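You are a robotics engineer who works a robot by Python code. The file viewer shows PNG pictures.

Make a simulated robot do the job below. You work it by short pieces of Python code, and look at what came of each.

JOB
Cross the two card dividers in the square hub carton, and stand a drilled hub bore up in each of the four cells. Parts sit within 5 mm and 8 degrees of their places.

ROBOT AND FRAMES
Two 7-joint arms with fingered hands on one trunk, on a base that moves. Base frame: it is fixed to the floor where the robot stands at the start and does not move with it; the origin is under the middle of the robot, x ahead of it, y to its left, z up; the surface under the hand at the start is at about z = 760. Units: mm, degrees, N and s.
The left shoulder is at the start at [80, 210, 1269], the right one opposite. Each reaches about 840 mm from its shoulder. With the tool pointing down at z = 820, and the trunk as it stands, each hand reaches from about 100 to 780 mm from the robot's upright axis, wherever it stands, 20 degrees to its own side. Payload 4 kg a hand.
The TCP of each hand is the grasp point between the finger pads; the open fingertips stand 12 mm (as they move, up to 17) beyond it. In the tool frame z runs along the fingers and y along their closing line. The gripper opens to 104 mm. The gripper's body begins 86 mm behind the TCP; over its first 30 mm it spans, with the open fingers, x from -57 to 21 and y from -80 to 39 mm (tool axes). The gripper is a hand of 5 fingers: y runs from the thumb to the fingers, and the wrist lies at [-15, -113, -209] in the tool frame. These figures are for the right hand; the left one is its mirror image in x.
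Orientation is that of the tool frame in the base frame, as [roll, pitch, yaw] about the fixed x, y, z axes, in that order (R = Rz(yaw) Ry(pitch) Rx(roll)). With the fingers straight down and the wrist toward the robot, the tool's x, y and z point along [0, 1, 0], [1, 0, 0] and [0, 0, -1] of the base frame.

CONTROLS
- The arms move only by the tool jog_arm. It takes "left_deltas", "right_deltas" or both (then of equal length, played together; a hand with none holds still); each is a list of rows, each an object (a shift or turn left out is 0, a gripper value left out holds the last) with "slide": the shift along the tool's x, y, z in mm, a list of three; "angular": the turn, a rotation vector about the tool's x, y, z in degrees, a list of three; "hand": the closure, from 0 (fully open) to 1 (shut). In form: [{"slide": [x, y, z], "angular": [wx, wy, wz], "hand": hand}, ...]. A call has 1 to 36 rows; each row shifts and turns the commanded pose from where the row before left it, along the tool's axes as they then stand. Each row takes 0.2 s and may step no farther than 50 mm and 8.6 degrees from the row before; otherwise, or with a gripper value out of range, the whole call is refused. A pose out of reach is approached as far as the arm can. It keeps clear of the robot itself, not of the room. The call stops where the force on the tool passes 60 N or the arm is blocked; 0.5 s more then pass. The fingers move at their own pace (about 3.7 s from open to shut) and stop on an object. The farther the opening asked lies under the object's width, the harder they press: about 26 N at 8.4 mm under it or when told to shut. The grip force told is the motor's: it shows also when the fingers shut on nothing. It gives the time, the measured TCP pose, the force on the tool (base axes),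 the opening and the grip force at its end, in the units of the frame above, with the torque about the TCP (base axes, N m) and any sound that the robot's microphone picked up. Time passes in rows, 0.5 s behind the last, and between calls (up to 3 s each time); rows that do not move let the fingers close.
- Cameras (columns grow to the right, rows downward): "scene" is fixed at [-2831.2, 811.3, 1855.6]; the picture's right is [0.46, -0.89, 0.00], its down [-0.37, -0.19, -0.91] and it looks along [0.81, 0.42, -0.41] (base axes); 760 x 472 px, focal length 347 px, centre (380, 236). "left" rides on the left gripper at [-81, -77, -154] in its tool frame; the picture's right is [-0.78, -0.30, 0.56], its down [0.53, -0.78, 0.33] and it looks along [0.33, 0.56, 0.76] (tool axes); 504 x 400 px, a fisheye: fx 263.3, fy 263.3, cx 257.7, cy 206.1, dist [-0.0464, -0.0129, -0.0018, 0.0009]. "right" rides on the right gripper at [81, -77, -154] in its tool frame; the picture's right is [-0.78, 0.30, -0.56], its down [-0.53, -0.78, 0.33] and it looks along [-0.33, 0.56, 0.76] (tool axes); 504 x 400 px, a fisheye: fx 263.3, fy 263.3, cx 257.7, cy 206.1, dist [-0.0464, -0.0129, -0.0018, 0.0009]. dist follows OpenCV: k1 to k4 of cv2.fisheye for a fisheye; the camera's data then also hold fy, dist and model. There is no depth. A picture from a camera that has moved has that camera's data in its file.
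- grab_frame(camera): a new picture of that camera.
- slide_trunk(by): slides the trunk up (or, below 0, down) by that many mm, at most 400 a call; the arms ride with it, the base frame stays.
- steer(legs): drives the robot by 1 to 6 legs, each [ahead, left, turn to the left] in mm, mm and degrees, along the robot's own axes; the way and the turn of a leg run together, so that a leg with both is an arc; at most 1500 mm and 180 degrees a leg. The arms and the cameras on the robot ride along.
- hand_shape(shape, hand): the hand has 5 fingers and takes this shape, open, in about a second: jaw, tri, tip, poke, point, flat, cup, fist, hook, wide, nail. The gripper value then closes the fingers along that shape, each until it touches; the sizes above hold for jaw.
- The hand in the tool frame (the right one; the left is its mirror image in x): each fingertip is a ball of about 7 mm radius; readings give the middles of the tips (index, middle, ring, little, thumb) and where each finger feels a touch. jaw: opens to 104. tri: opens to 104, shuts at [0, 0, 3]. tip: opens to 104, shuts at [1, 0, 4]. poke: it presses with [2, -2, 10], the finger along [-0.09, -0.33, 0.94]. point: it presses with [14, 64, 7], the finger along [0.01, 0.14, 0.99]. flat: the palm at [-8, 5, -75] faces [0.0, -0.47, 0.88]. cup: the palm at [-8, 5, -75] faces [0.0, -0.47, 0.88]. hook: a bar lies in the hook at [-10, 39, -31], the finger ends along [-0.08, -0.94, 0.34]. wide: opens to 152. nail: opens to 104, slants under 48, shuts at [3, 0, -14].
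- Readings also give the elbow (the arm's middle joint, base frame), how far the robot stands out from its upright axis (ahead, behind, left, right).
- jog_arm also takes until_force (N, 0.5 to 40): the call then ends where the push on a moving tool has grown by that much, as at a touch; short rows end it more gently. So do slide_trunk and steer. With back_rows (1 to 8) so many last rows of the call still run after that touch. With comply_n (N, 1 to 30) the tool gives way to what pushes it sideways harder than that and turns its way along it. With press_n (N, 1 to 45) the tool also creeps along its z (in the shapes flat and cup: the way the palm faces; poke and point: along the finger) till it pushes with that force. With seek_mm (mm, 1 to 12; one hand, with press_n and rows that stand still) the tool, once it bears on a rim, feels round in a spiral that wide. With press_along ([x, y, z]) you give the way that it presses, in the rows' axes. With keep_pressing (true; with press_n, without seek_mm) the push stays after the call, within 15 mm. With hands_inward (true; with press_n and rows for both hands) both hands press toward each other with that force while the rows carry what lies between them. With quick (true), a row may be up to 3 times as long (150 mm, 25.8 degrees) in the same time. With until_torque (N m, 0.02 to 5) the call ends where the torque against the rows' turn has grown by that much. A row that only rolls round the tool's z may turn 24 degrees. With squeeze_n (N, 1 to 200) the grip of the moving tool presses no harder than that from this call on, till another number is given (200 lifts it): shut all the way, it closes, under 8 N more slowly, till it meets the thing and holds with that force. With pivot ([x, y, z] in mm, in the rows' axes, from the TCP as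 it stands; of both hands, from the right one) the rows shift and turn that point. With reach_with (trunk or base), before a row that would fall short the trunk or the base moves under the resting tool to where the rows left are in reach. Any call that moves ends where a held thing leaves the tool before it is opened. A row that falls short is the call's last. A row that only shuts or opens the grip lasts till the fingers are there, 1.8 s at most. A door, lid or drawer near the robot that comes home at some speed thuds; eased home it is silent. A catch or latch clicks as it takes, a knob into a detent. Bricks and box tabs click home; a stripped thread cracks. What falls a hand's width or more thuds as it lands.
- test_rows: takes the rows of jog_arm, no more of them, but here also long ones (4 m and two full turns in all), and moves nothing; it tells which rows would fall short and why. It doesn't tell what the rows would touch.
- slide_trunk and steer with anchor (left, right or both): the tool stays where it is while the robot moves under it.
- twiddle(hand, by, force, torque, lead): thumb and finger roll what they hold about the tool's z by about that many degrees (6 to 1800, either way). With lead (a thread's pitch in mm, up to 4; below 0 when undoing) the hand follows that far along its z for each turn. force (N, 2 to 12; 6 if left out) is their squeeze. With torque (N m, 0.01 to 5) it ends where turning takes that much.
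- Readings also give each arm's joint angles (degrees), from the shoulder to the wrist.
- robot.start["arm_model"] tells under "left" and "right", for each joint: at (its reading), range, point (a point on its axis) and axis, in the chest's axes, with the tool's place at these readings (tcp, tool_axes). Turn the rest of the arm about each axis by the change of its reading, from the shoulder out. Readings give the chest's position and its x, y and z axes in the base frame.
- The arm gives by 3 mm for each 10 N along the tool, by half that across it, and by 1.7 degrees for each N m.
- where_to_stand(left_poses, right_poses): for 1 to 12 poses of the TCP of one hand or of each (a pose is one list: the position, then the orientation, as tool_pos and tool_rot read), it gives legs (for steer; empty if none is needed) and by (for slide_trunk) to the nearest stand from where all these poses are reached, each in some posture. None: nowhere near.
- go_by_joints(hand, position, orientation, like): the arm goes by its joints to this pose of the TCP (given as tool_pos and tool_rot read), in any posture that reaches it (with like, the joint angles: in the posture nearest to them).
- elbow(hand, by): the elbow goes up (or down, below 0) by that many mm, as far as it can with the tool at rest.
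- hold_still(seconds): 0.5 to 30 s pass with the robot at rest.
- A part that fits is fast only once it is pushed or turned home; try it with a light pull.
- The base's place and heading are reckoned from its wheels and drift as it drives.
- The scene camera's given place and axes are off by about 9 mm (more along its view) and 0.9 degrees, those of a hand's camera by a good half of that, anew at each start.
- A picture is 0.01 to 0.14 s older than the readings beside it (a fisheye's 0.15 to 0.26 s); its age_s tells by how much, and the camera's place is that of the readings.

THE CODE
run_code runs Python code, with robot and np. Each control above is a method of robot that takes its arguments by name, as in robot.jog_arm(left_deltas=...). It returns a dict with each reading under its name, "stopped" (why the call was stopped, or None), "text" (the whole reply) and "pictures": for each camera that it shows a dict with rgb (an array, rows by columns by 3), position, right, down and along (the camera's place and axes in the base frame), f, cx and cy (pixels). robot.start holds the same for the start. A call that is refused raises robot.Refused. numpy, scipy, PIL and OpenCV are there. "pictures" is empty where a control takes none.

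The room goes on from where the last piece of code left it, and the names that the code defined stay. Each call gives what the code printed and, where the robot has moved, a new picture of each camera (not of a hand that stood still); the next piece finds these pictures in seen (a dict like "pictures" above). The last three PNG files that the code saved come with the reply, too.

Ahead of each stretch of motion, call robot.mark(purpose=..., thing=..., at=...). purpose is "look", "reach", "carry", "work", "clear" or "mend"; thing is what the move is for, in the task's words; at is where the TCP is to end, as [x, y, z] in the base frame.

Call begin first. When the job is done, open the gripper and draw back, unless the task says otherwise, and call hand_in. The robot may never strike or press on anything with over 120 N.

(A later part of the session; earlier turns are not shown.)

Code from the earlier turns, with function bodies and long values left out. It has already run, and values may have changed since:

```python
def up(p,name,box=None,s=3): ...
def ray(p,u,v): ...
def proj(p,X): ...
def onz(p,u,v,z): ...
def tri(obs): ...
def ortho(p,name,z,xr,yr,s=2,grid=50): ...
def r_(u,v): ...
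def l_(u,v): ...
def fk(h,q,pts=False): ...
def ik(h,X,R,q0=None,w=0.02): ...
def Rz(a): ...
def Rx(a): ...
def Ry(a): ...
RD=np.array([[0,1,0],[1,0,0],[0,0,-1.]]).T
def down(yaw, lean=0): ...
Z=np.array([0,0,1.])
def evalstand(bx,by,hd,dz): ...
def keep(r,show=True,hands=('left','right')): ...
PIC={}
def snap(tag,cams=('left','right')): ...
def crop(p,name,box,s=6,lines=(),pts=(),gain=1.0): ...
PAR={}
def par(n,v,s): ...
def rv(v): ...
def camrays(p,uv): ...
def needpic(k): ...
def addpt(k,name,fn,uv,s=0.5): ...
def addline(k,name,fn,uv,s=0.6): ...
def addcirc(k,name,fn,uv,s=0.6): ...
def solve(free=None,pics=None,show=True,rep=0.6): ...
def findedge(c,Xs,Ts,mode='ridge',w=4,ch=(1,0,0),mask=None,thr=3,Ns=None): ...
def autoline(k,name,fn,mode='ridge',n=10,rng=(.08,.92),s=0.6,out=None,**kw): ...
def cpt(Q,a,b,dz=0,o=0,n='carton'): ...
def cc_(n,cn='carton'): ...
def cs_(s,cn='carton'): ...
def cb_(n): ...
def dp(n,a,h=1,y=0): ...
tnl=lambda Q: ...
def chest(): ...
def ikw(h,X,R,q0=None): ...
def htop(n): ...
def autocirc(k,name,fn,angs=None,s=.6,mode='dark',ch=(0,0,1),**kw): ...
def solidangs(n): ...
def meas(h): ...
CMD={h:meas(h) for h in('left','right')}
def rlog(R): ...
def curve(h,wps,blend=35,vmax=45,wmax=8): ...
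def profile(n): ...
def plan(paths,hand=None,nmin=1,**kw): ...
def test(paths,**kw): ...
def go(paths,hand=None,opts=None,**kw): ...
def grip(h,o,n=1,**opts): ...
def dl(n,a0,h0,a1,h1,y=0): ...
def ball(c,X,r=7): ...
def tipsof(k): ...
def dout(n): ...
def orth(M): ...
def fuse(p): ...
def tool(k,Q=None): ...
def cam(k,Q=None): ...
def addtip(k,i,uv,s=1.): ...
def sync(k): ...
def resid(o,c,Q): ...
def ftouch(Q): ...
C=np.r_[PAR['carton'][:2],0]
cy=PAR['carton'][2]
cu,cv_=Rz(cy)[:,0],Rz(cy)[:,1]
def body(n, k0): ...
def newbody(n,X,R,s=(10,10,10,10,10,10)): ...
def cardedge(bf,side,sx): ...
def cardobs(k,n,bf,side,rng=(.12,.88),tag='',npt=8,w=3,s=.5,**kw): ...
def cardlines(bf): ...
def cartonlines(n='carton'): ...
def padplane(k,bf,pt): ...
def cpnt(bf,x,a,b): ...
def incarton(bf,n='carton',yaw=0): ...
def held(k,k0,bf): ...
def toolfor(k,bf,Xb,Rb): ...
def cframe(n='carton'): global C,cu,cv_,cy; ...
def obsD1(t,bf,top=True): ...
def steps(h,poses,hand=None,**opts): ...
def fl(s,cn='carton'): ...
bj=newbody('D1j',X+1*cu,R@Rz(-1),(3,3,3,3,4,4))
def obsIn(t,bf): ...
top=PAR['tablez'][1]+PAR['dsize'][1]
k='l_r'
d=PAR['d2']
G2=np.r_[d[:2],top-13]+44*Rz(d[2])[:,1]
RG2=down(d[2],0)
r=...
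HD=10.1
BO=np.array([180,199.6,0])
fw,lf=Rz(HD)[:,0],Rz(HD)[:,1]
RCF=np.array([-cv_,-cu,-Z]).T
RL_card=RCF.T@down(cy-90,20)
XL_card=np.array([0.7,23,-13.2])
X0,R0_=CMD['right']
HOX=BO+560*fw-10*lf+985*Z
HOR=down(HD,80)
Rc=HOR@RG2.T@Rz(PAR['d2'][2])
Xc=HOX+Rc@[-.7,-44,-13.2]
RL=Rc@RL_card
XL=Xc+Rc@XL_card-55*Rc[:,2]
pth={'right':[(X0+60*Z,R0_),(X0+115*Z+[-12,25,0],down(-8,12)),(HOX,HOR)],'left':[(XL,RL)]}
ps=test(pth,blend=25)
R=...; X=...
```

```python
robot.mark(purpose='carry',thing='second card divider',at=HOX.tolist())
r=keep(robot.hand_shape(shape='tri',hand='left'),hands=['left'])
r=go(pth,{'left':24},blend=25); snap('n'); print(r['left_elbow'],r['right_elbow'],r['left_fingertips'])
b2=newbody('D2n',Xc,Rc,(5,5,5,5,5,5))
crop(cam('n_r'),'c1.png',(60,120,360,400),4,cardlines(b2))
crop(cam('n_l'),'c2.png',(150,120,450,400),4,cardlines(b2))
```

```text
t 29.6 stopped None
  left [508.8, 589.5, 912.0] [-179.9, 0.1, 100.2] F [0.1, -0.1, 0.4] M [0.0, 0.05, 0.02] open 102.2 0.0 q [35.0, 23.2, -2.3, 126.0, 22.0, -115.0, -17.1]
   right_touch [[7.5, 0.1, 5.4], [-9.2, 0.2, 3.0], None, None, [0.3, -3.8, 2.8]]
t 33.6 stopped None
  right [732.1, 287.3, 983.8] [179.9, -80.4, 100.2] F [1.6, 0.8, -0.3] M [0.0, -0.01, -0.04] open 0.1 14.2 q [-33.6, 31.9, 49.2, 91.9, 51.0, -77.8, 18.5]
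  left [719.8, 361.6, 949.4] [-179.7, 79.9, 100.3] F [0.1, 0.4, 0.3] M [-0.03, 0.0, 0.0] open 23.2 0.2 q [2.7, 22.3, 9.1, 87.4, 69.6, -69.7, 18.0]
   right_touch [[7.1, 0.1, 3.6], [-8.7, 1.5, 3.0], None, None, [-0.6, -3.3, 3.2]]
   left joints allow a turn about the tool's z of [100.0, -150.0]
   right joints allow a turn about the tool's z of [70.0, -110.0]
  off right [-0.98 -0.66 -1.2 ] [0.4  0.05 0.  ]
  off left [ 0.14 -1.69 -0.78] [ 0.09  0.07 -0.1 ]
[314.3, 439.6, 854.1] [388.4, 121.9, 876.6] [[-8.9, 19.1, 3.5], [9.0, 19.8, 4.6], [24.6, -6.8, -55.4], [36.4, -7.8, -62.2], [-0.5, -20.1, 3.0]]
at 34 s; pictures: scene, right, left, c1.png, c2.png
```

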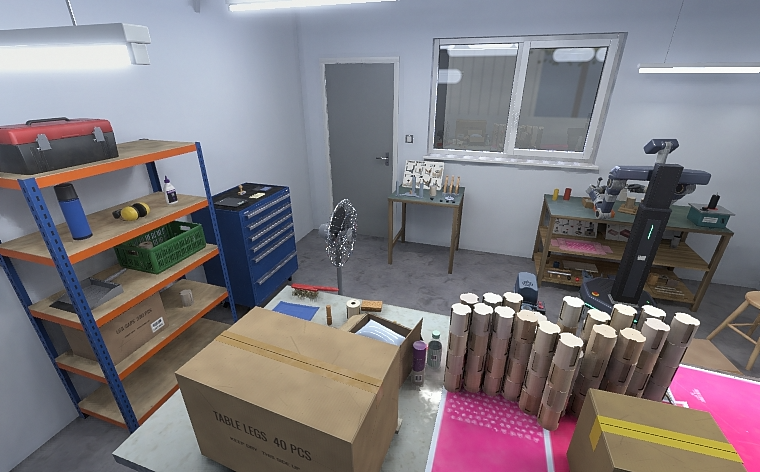

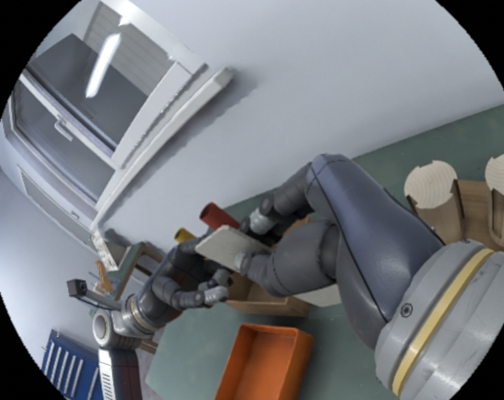

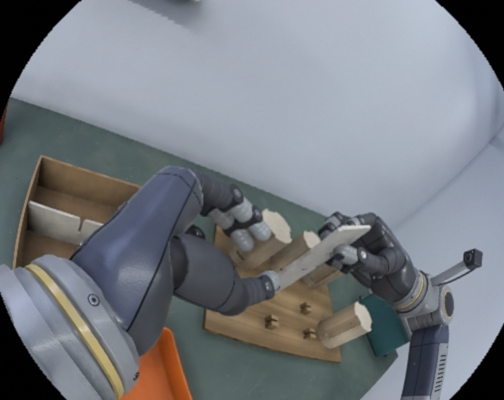

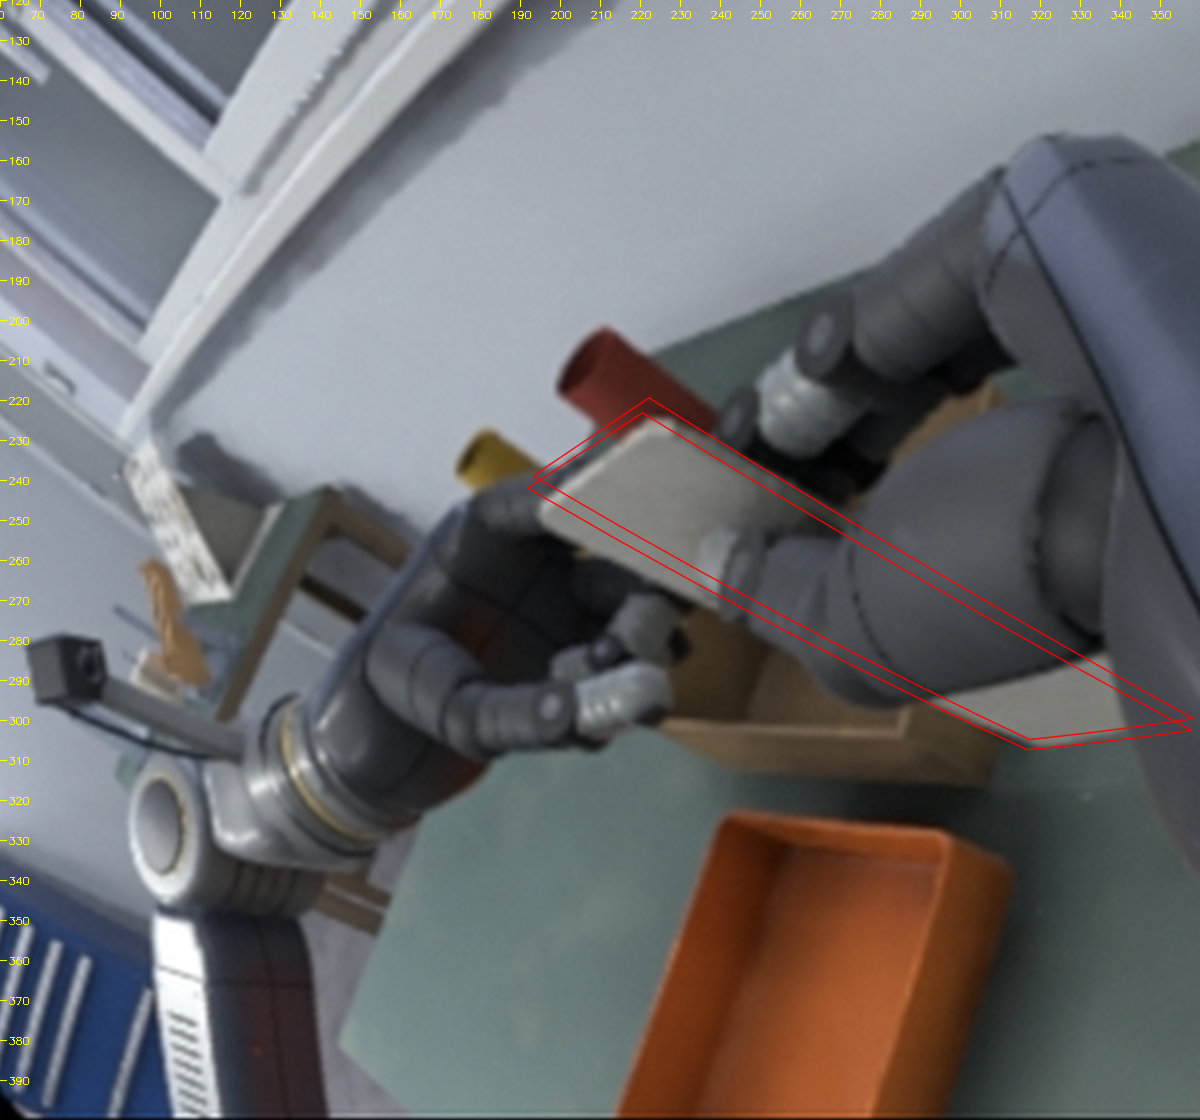

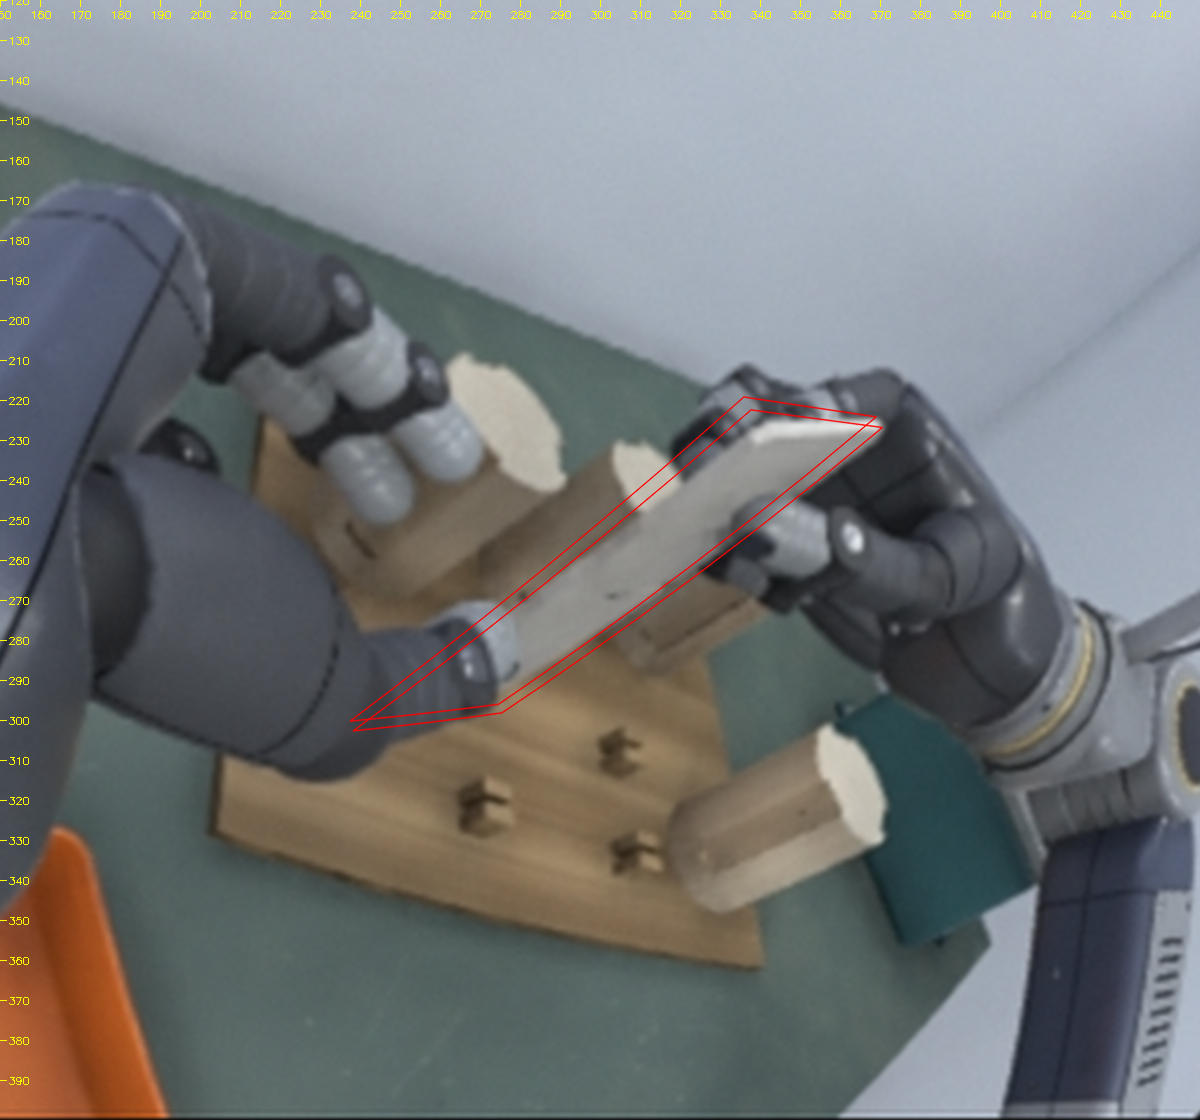

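```python
k='n_l'; addtip(k,0,(261.5,231.3)); addtip(k,1,(244.8,242.3)); addtip(k,4,(269.5,280))
addpt(k,'tnl',tnl,(204,327.5),1.2)
padplane('n_r',b2,[0,-1.1,3.3])
for k,n,a,b,uv in[('n_r','tl',1,1,(223.5,222.5)),('n_r','bl',1,-1,(194,247)),('n_r','br',-1,-1,(319,306.5)),('n_l','tl',1,1,(371.5,226.5)),('n_l','bl',1,-1,(339.5,226.5))]: addpt(k,'D2'+n,cpnt(b2,0,a,b),uv,1.5)
solve(show=False,rep=3)
for it in range(2):
    k='n_l'
    autoline(k,'rimfar',cs_('far'),rng=(.04,.6),w=5); autoline(k,'rimleft',cs_('left'),rng=(.2,.95),w=5); autoline(k,'D1topridge',cardedge(bj,'top',0),rng=(.04,.42),w=3,thr=1.5)
    autocirc(k,'topD',htop('D'),solidangs('D'),w=4); autocirc(k,'topA',htop('A'),solidangs('A'),w=4,mask=lambda a:a[0]>272)
    cardobs(k,'D2',b2,'bot',(.02,.14),w=3,npt=5); cardobs(k,'D2',b2,'bot',(.33,.6),'2',w=3); cardobs(k,'D2',b2,'top',(.6,.9),w=3); autoline(k,'D2ridge',cardedge(b2,'+',0),rng=(.2,.9),w=3,thr=1.5)
    k='n_r'
    cardobs(k,'D2',b2,'bot',(.03,.2)); cardobs(k,'D2',b2,'bot',(.78,.95),'2'); cardobs(k,'D2',b2,'+'); cardobs(k,'D2',b2,'-',(.55,.9),npt=5); cardobs(k,'D2',b2,'top',(.03,.1),npt=4)
    solve(show=['cam_left','cam_right','carton','D2n','e_n_l','e_n_r','dsize'] if it else False,rep=1.3)
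B,Rb=b2(PAR); X,R=tool('n_r'); print(Rb.T@(X-B),rlog(Rb.T@R@RD.T))
crop(cam('n_r'),'c1.png',(180,200,360,320),6,cardlines(b2))
crop(cam('n_l'),'c2.png',(220,200,400,320),6,cardlines(b2))
crop(cam('n_l'),'c3.png',(0,140,160,280),6,cardlines(bj)+cartonlines())
```

```text
cam_left [-3.68 -2.14 -7.81  0.3   0.03  0.7 ] +- [0.62 0.46 0.57 0.08 0.09 0.09]
cam_right [-3.9  -2.53 -5.22 -0.19 -0.01  0.48] +- [0.41 0.4  0.48 0.08 0.07 0.07]
carton [797.97 486.45  10.03] +- [0.4  0.37 0.08]
dsize [150.09  54.73] +- [0.31 0.28]
D2n [731.95 290.82 937.99  -0.85   4.96   2.76] +- [0.51 0.76 0.58 0.27 0.23 0.13]
e_n_l [-0.6   0.41 -0.76  0.08  0.06  0.  ] +- [0.44 0.49 0.46 0.08 0.09 0.08]
e_n_r [ 0.08 -0.02  0.37 -0.    0.01 -0.  ] +- [0.47 0.56 0.47 0.1  0.1  0.1 ]
  res ('f_r', 'D1bl') 1.3
  res ('n_r', 'D2tl') 1.43
  res ('n_r', 'D2br') 1.31
[ 1.2  44.73 11.91] [ 1.23 -4.98 -2.75]
at 34 s; pictures: c1.png, c2.png, c3.png
```

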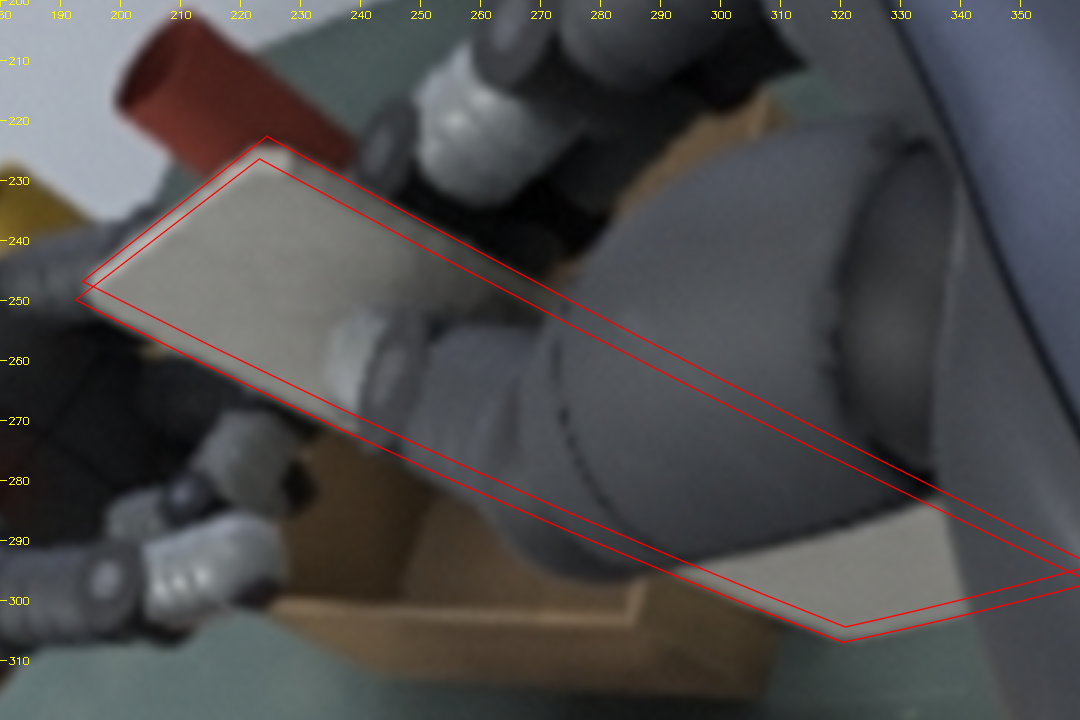

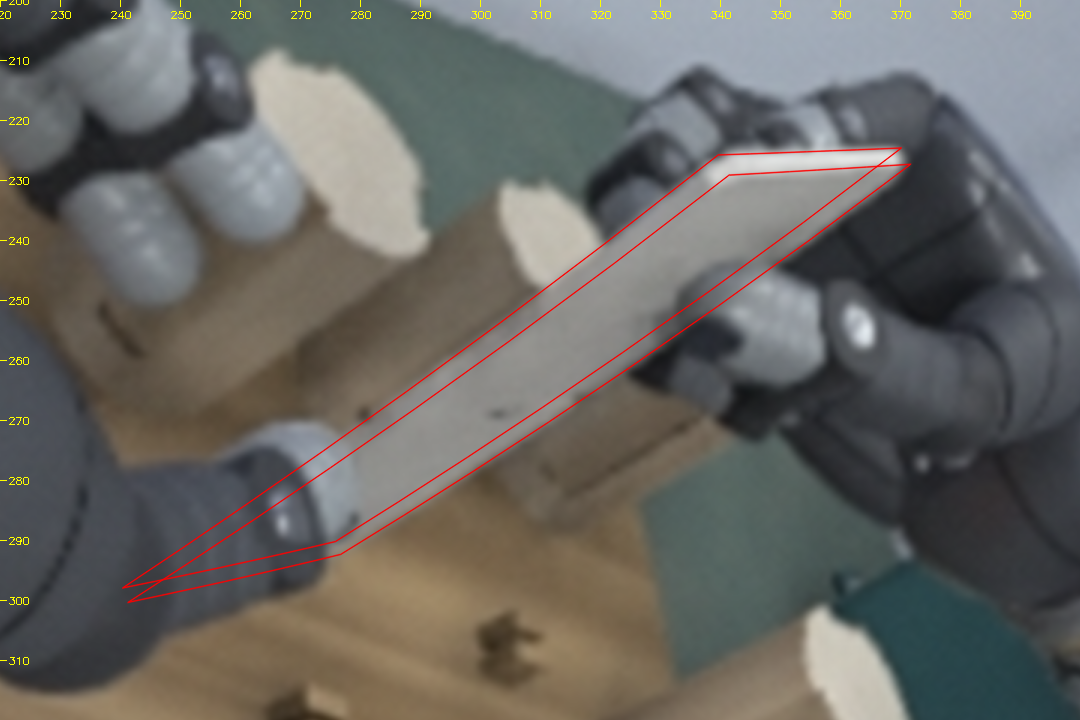

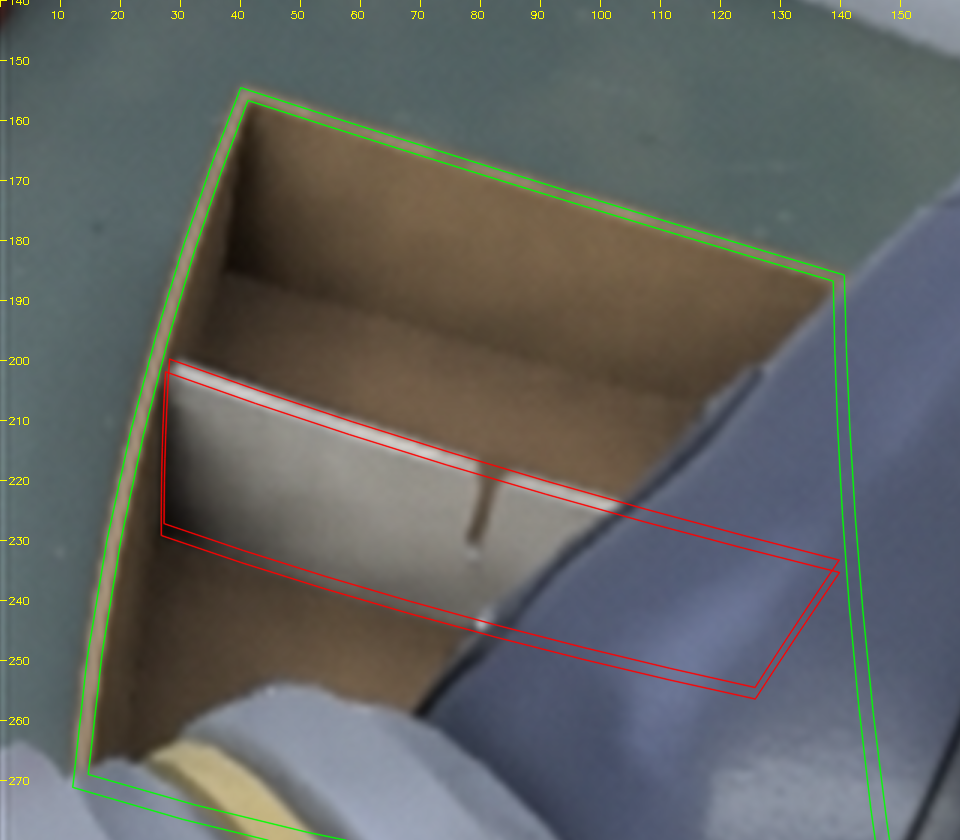

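```python
sync('n_l'); sync('n_r')
B,Rb=b2(PAR); XL=B+Rb@[1.0,24,-13]; RL=Rb@RL_card
robot.mark(purpose='reach',thing='second card divider',at=XL.tolist())
r=go({'left':[(XL-28*Rb[:,2],RL),(XL,RL)]},{'left':[(.5,16)]},nmin=5,blend=10)
if not r['stopped'] and 'left_touch' not in r: r=grip('left',0,squeeze_n=14)
snap('o'); print(r['right_contact_force'])
crop(cam('o_r'),'c1.png',(160,200,360,330),5,cardlines(b2))
crop(cam('o_l'),'c2.png',(200,180,400,320),5,cardlines(b2))
```

```text
t 35.1 stopped None
  left [729.5, 306.3, 961.6] [168.0, 81.0, 93.6] F [-0.2, -0.5, 0.8] M [0.01, 0.01, 0.01] open 13.7 0.0 q [-5.8, 17.9, 6.0, 93.6, 63.5, -54.3, 24.6]
   right_touch [[7.8, 0.3, 3.8], [-8.2, 1.2, 3.4], None, None, [0.4, -3.4, 3.3]]
   left joints allow a turn about the tool's z of [130.0, -170.0]
  off left [ 1.86 -1.3   2.49] [-0.23 -0.11 -0.03]
t 36.2 stopped None
  left [728.5, 307.2, 961.0] [167.9, 80.9, 93.8] F [0.8, 1.5, -0.4] M [-0.03, 0.03, 0.03] open 0.4 10.0 q [-5.7, 17.9, 6.1, 93.6, 63.5, -54.3, 24.7]
   left_mean force [0.06, 0.77, -0.1]
   left_touch [[-11.5, 4.4, 9.3], [9.1, 1.4, 3.4], None, None, [0.1, -2.1, 3.6]]
   right_mean force [-0.38, -0.56, -0.08]
   right_touch [[7.7, -0.9, 4.0], [-10.0, 3.6, 6.7], None, None, [0.8, -2.5, 3.0]]
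   left joints allow a turn about the tool's z of [130.0, -170.0]
  tips [[-8.8, 6.6, 3.6], [9.1, 5.6, 4.0], [25.2, -7.0, -59.0], [36.1, -8.5, -63.9], [0.7, -8.1, 3.2]]
[0.6, 0.0, 0.3]
at 36 s; pictures: scene, left, c1.png, c2.png
```

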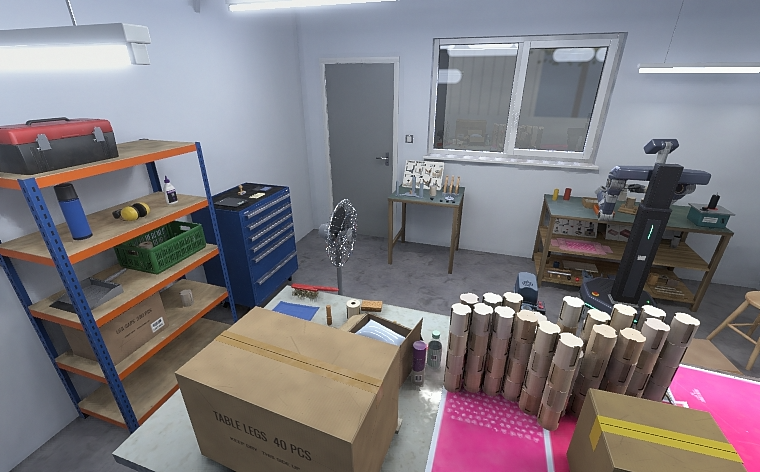

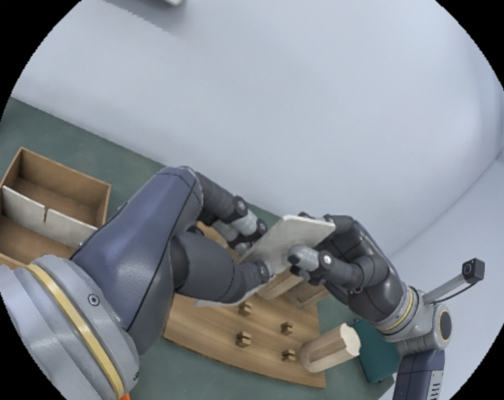

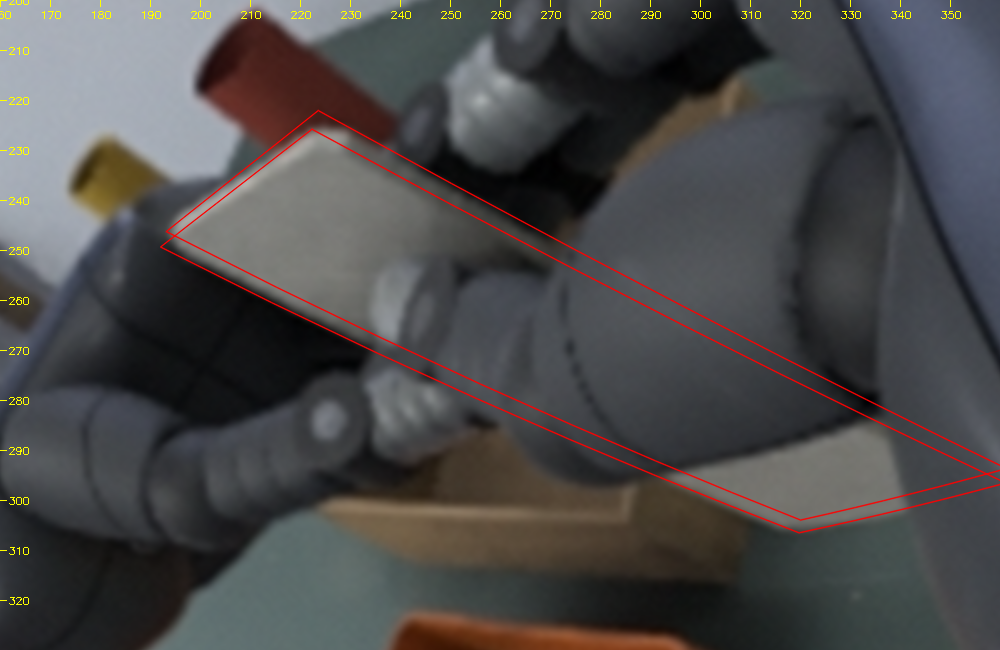

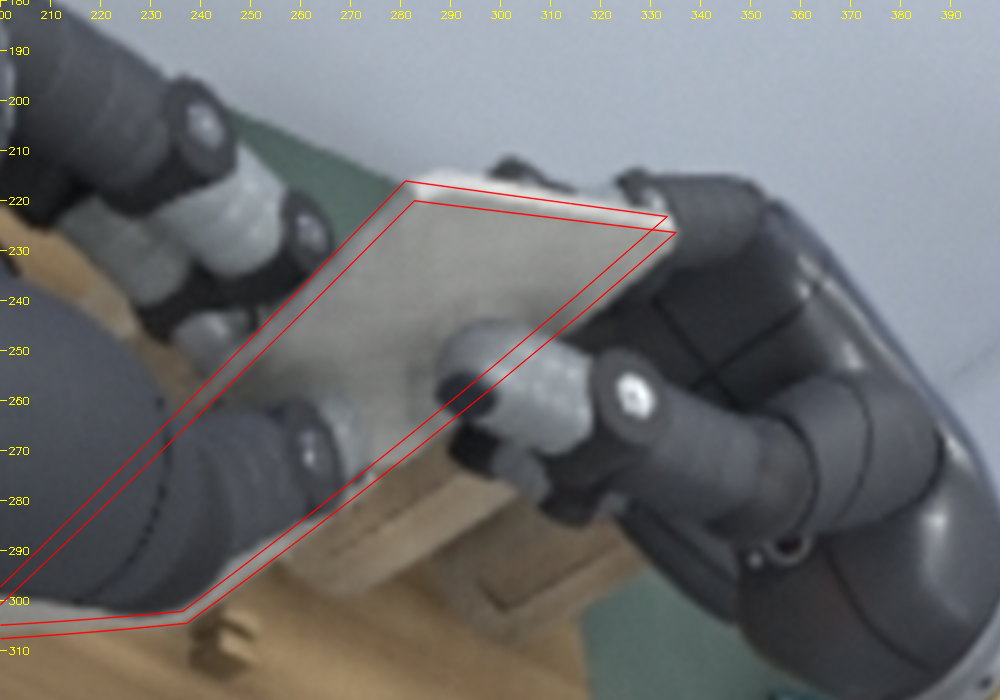

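```python
needpic('o_l'); needpic('o_r'); sync('o_l'); sync('o_r'); cframe()
XR,RR=CMD['right']; XL0,RL0=CMD['left']
XT,RT=toolfor('o_l',b2,C+1.2*cu+870*Z,RCF)
HA=np.r_[PAR['hA'],PAR['hsize'][1]]
def mid(Ra,Rb,f): return Ra@rv(rlog(Ra.T@Rb)*f)
CMD['right']=(XR-45*RR[:,2],RR)
pth={'left':[((XL0+XT)/2+[-25,25,50],mid(RL0,RT,.5)),(XT+35*Z,mid(RL0,RT,.96)),(XT,RT)],'right':[(HA+[-50,0,105],mid(RR,down(50),.6)),(HA+45*Z,down(50))]}
ps=test(pth); CMD['right']=(XR,RR)
B,Rb=b2(PAR); cor=np.array([RL0.T@(p-XL0) for p in cardlines(b2)[0][:4]])
q=None
for (X,R),(X2,R2) in list(zip(ps['left'],ps['right']))[::2]:
    q,e=ikw('left',X,R,q); W=X+cor@R.T; print(X,q.round(),round(e,1),W[W[:,2].argmin()],np.linalg.norm(W-X2,axis=1).min().round())
```

```text
18 rows: every row is in reach
left fingertips at the last pose, as now bent (base frame): [[767.0, 473.0, 873.0], [784.0, 476.0, 880.0], [776.0, 488.0, 943.0], [784.0, 490.0, 953.0], [773.0, 488.0, 877.0]]
right fingertips at the last pose, as now bent (base frame): [[870.0, 249.0, 897.0], [884.0, 239.0, 898.0], [889.0, 221.0, 966.0], [899.0, 214.0, 972.0], [869.0, 234.0, 899.0]]
[728.09 307.35 962.07] [ -6.  19.   6.  93.  63. -54.  25.] 0.0 [729.54 303.26 859.11] 44.0
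[727.62 327.65 963.89] [ -1.  24.   6.  89.  67. -64.  13.] 0.0 [738.79 338.18 861.99] 68.0
[727.   354.71 966.32] [  5.  31.   5.  83.  68. -75.  -1.] 0.0 [753.37 328.07 863.66] 106.0
[726.39 381.78 968.74] [ 10.  39.   3.  77.  69. -84. -14.] 0.0 [762.68 371.21 866.21] 148.0
[725.77 408.84 971.17] [ 14.  46.  -0.  72.  68. -92. -27.] 0.0 [773.83 412.37 873.09] 194.0
[733.37 429.13 963.  ] [ 16.  52.  -4.  66.  67. -95. -41.] 0.0 [794.18 443.74 873.38] 231.0
[745.88 445.36 948.5 ] [ 17.  56.  -8.  60.  64. -96. -55.] 0.0 [819.48 467.24 870.74] 258.0
[758.39 461.6  934.  ] [ 17.  59. -13.  57.  61. -96. -69.] 0.0 [843.9  486.39 870.63] 284.0
[770.76 477.66 918.48] [ 18.  60. -17.  56.  58. -95. -82.] 0.0 [866.41 500.8  870.96] 308.0
[772.99 480.56 882.08] [ 18.  57. -20.  57.  55. -91. -90.] 0.0 [725.   475.07 842.64] 305.0
at 36 s; pictures: scene
```

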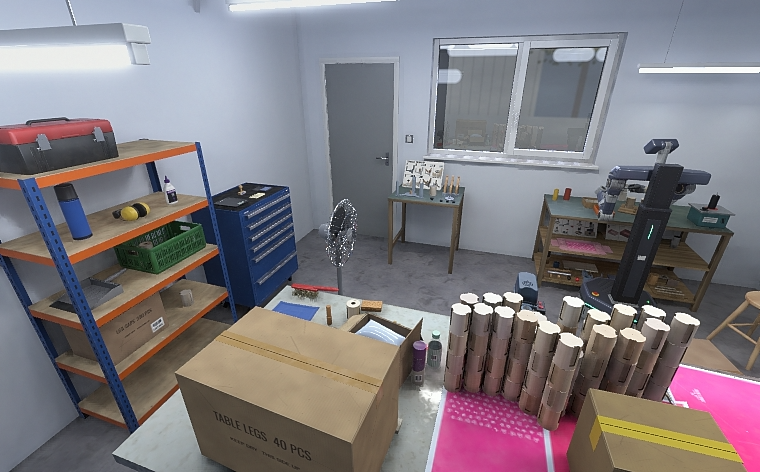

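```python
robot.mark(purpose='clear',thing='second card divider',at=(XR-45*RR[:,2]).tolist())
r=steps('right',[(XR-d*RR[:,2],RR) for d in(0,0,1,10,28,45)],hand={0:88})
print(r['left_opening'],r['left_gripper_force'])
if 'left_touch' in r and not r['stopped']:
    robot.mark(purpose='carry',thing='second card divider',at=(XT-81*Z).tolist())
    r=go(pth); snap('p')
    bp=held('p_l','o_l',b2)
    crop(cam('p_l'),'c1.png',(130,130,430,400),4,cardlines(bp)+cardlines(bj))
    up(PIC['p_r'],'r.png',None,2.5)
```

```text
t 39.2 stopped None
  right [739.9, 244.9, 992.5] [179.9, -80.4, 100.2] F [0.5, -0.1, 0.6] M [0.04, -0.03, -0.01] open 88.4 0.1 q [-26.7, 33.6, 49.5, 91.7, 52.4, -84.9, 17.6]
   left_touch [[-8.8, 1.2, 4.5], [9.4, 1.4, 2.5], None, None, [-0.1, -2.0, 2.7]]
   right joints allow a turn about the tool's z of [60.0, -100.0]
  off [-0.06  1.93  1.05] [0.05 0.   0.01]
0.1 13.8
t 43.3 stopped None
  left [774.6, 479.7, 881.3] [179.9, -19.8, 9.6] F [0.1, 0.0, -0.3] M [0.01, -0.02, 0.01] open 0.1 14.2 q [17.3, 56.0, -18.7, 58.0, 54.0, -92.0, -89.6]
  right [881.8, 196.8, 909.8] [-179.7, 0.3, 140.2] F [-0.5, -1.2, 0.3] M [0.0, 0.03, -0.02] open 88.4 0.1 q [-2.2, 63.9, 5.9, 48.6, 18.1, -83.7, -39.2]
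   left_touch [[-9.0, 0.9, 3.8], [9.4, 1.3, 3.3], None, None, [-0.6, -2.4, 3.9]]
   left joints allow a turn about the tool's z of [90.0, -260.0]
   right joints allow a turn about the tool's z of [110.0, -30.0]
  off left [ 1.61 -0.86 -0.78] [-0.   -0.02 -0.33]
  off right [0.93 0.37 2.61] [-0.42 -0.04  0.2 ]
at 43 s; pictures: scene, right, left, c1.png, r.png
```

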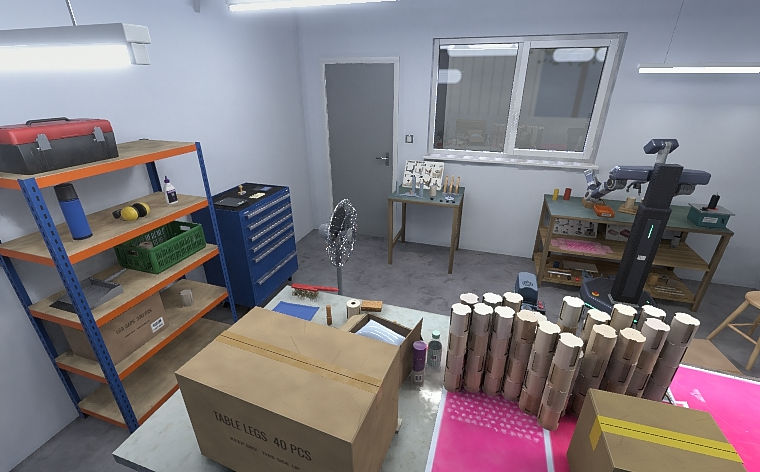

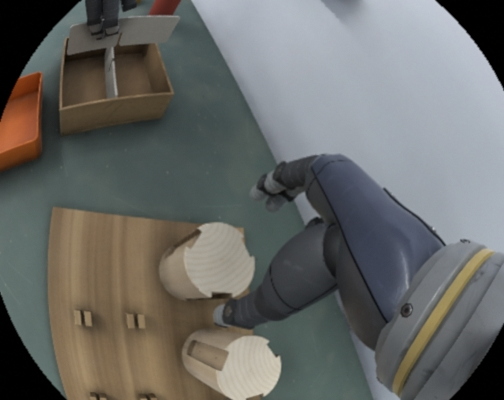

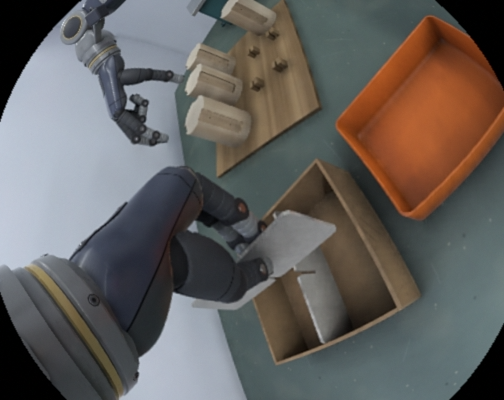

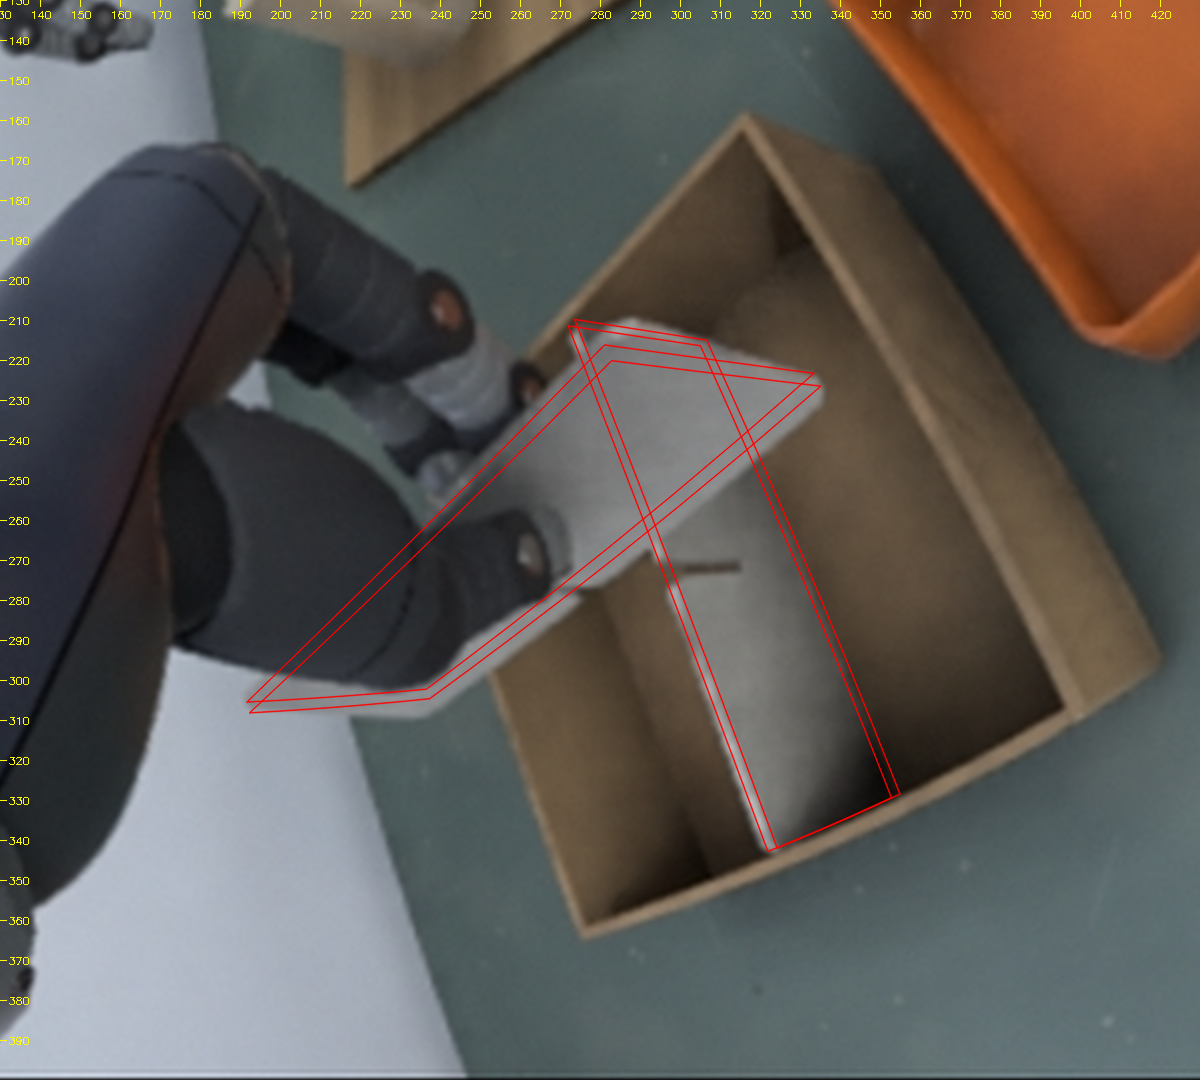

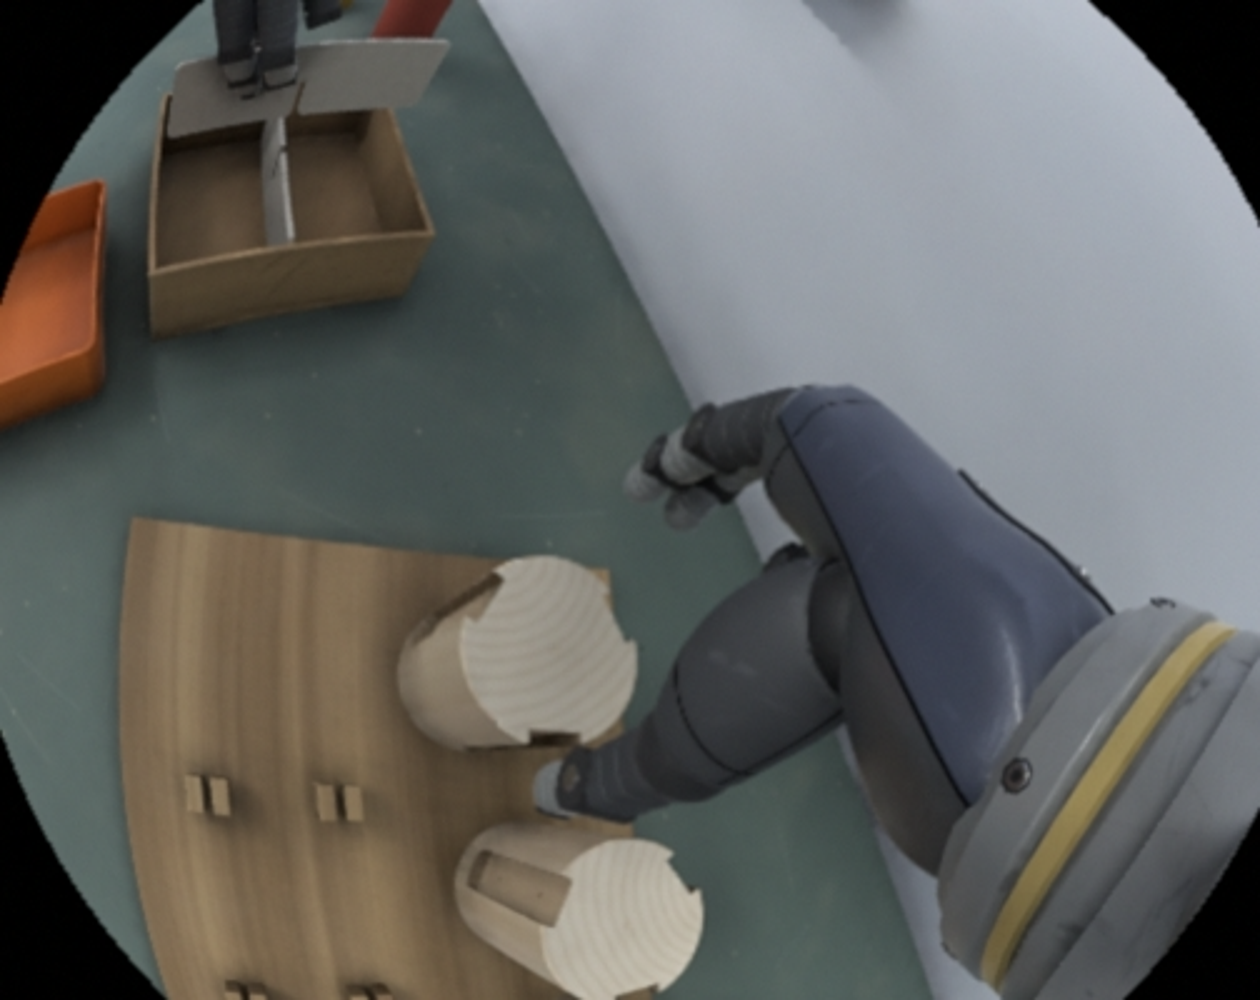

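```python
X,R=bp(PAR); b3=newbody('D2p',X,R,(5,5,5,6,6,6)); padplane('p_l',b3,[0,-.7,3.3])
for k,n,a,b,uv in[('p_l','nt',1,-1,(285.5,210)),('p_l','nb',1,1,(337,228)),('p_l','fb',-1,1,(236,309)),('p_l','ft',-1,-1,(189.5,305)),
   ('p_r','nt',1,-1,(70.4,25.2)),('p_r','nb',1,1,(66.3,55.3)),('p_r','fb',-1,1,(166.5,42)),('p_r','ft',-1,-1,(180,15.8))]: addpt(k,'D2'+n,cpnt(b3,0,a,b),uv,2)
solve(show=False,rep=3)
def obsP(t,bf):
    k=t+'_l'
    autoline(k,'rimnear',cs_('near'),n=14,thr=1.5); autoline(k,'rimleft',cs_('left'),n=12); autoline(k,'rimright',cs_('right'),rng=(.55,.95)); autoline(k,'rimfar',cs_('far'),rng=(.04,.3),n=6,thr=2)
    autoline(k,'D1topridge',cardedge(bj,'top',0),rng=(.04,.42),w=3,thr=1.5)
    cardobs(k,'D2',bf,'top',(.04,.42),ch=(-.3,0,1)); cardobs(k,'D2',bf,'top',(.58,.96),'2'); cardobs(k,'D2',bf,'+'); cardobs(k,'D2',bf,'-',(.1,.35),npt=4); cardobs(k,'D2',bf,'bot',(.08,.3),w=2.5)
    k=t+'_r'
    autoline(k,'rimnear',cs_('near')); autoline(k,'rimright',cs_('right'),thr=2); autoline(k,'rimfar',cs_('far'),rng=(.4,.95),thr=2)
    autoline(k,'D1topridge',cardedge(bj,'top',0),rng=(.58,.95),w=3,thr=1.5)
    cardobs(k,'D2',bf,'top',(.04,.36)); cardobs(k,'D2',bf,'top',(.58,.96),'2'); cardobs(k,'D2',bf,'+',ch=(.6,0,.4),thr=2); cardobs(k,'D2',bf,'-',ch=(.6,0,.4)); cardobs(k,'D2',bf,'bot',(.55,.95),w=2.5)
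for it in range(3):
    obsP('p',b3); autocirc('p_r','topA',htop('A'),solidangs('A')); autocirc('p_r','topB',htop('B'),solidangs('B'))
    solve(show=['cam_left','cam_right','carton','csize','D2p','e_p_l','e_p_r','dsize','hA','hB','hsize'] if it==2 else False,rep=1.5 if it==2 else 9)
def inD2(bf):
    X,R=bf(PAR); c=PAR['carton']; Rc=Rz(c[2]); cframe(); RCF=np.array([-cv_,-cu,-Z]).T; print('D2 centre',Rc.T@(X-C),'rot',Rc.T@rlog(R@RCF.T))
incarton(bj); inD2(b3)
crop(cam('p_l'),'c1.png',(180,150,425,375),5,cardlines(b3)+cardlines(bj)+cartonlines(),[cpnt(bj,0,0,1)(PAR),cpnt(bj,0,0,0)(PAR),cpnt(b3,0,0,1)(PAR)])
crop(cam('p_r'),'c2.png',(50,0,190,140),8,cardlines(b3)+cardlines(bj)+cartonlines(),[cpnt(bj,0,0,1)(PAR),cpnt(b3,0,0,0)(PAR),cpnt(b3,0,0,1)(PAR)],gain=1.3)
```

```text
cam_left [-3.88 -2.24 -7.87  0.27  0.    0.63] +- [0.5  0.4  0.52 0.07 0.08 0.07]
cam_right [-3.61 -2.84 -5.29 -0.24 -0.03  0.44] +- [0.38 0.35 0.44 0.07 0.06 0.06]
carton [797.74 486.6   10.04] +- [0.33 0.3  0.07]
csize [156.03 155.71 817.21] +- [0.25 0.2  0.49]
dsize [150.01  54.74] +- [0.25 0.2 ]
hsize [ 34.97 862.74] +- [0.1  0.56]
hA [880.67 196.89] +- [0.5 0.4]
hB [875.95  89.77] +- [0.57 0.52]
D2p [798.77 486.01 869.33   2.44  -6.68  -1.9 ] +- [0.38 0.35 0.52 0.19 0.27 0.15]
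e_p_l [-0.21 -0.39 -0.35 -0.06  0.07  0.04] +- [0.4  0.37 0.4  0.09 0.09 0.09]
e_p_r [ 0.19 -0.54 -0.47  0.01 -0.06  0.01] +- [0.36 0.35 0.35 0.08 0.09 0.06]
in carton frame: centre [  1.72   0.07 789.72] rot [ 0.    0.01 -2.58]
D2 centre [  0.92  -0.76 869.33] rot [ 6.67 -2.39  1.6 ]
at 43 s; pictures: c1.png, c2.png
```

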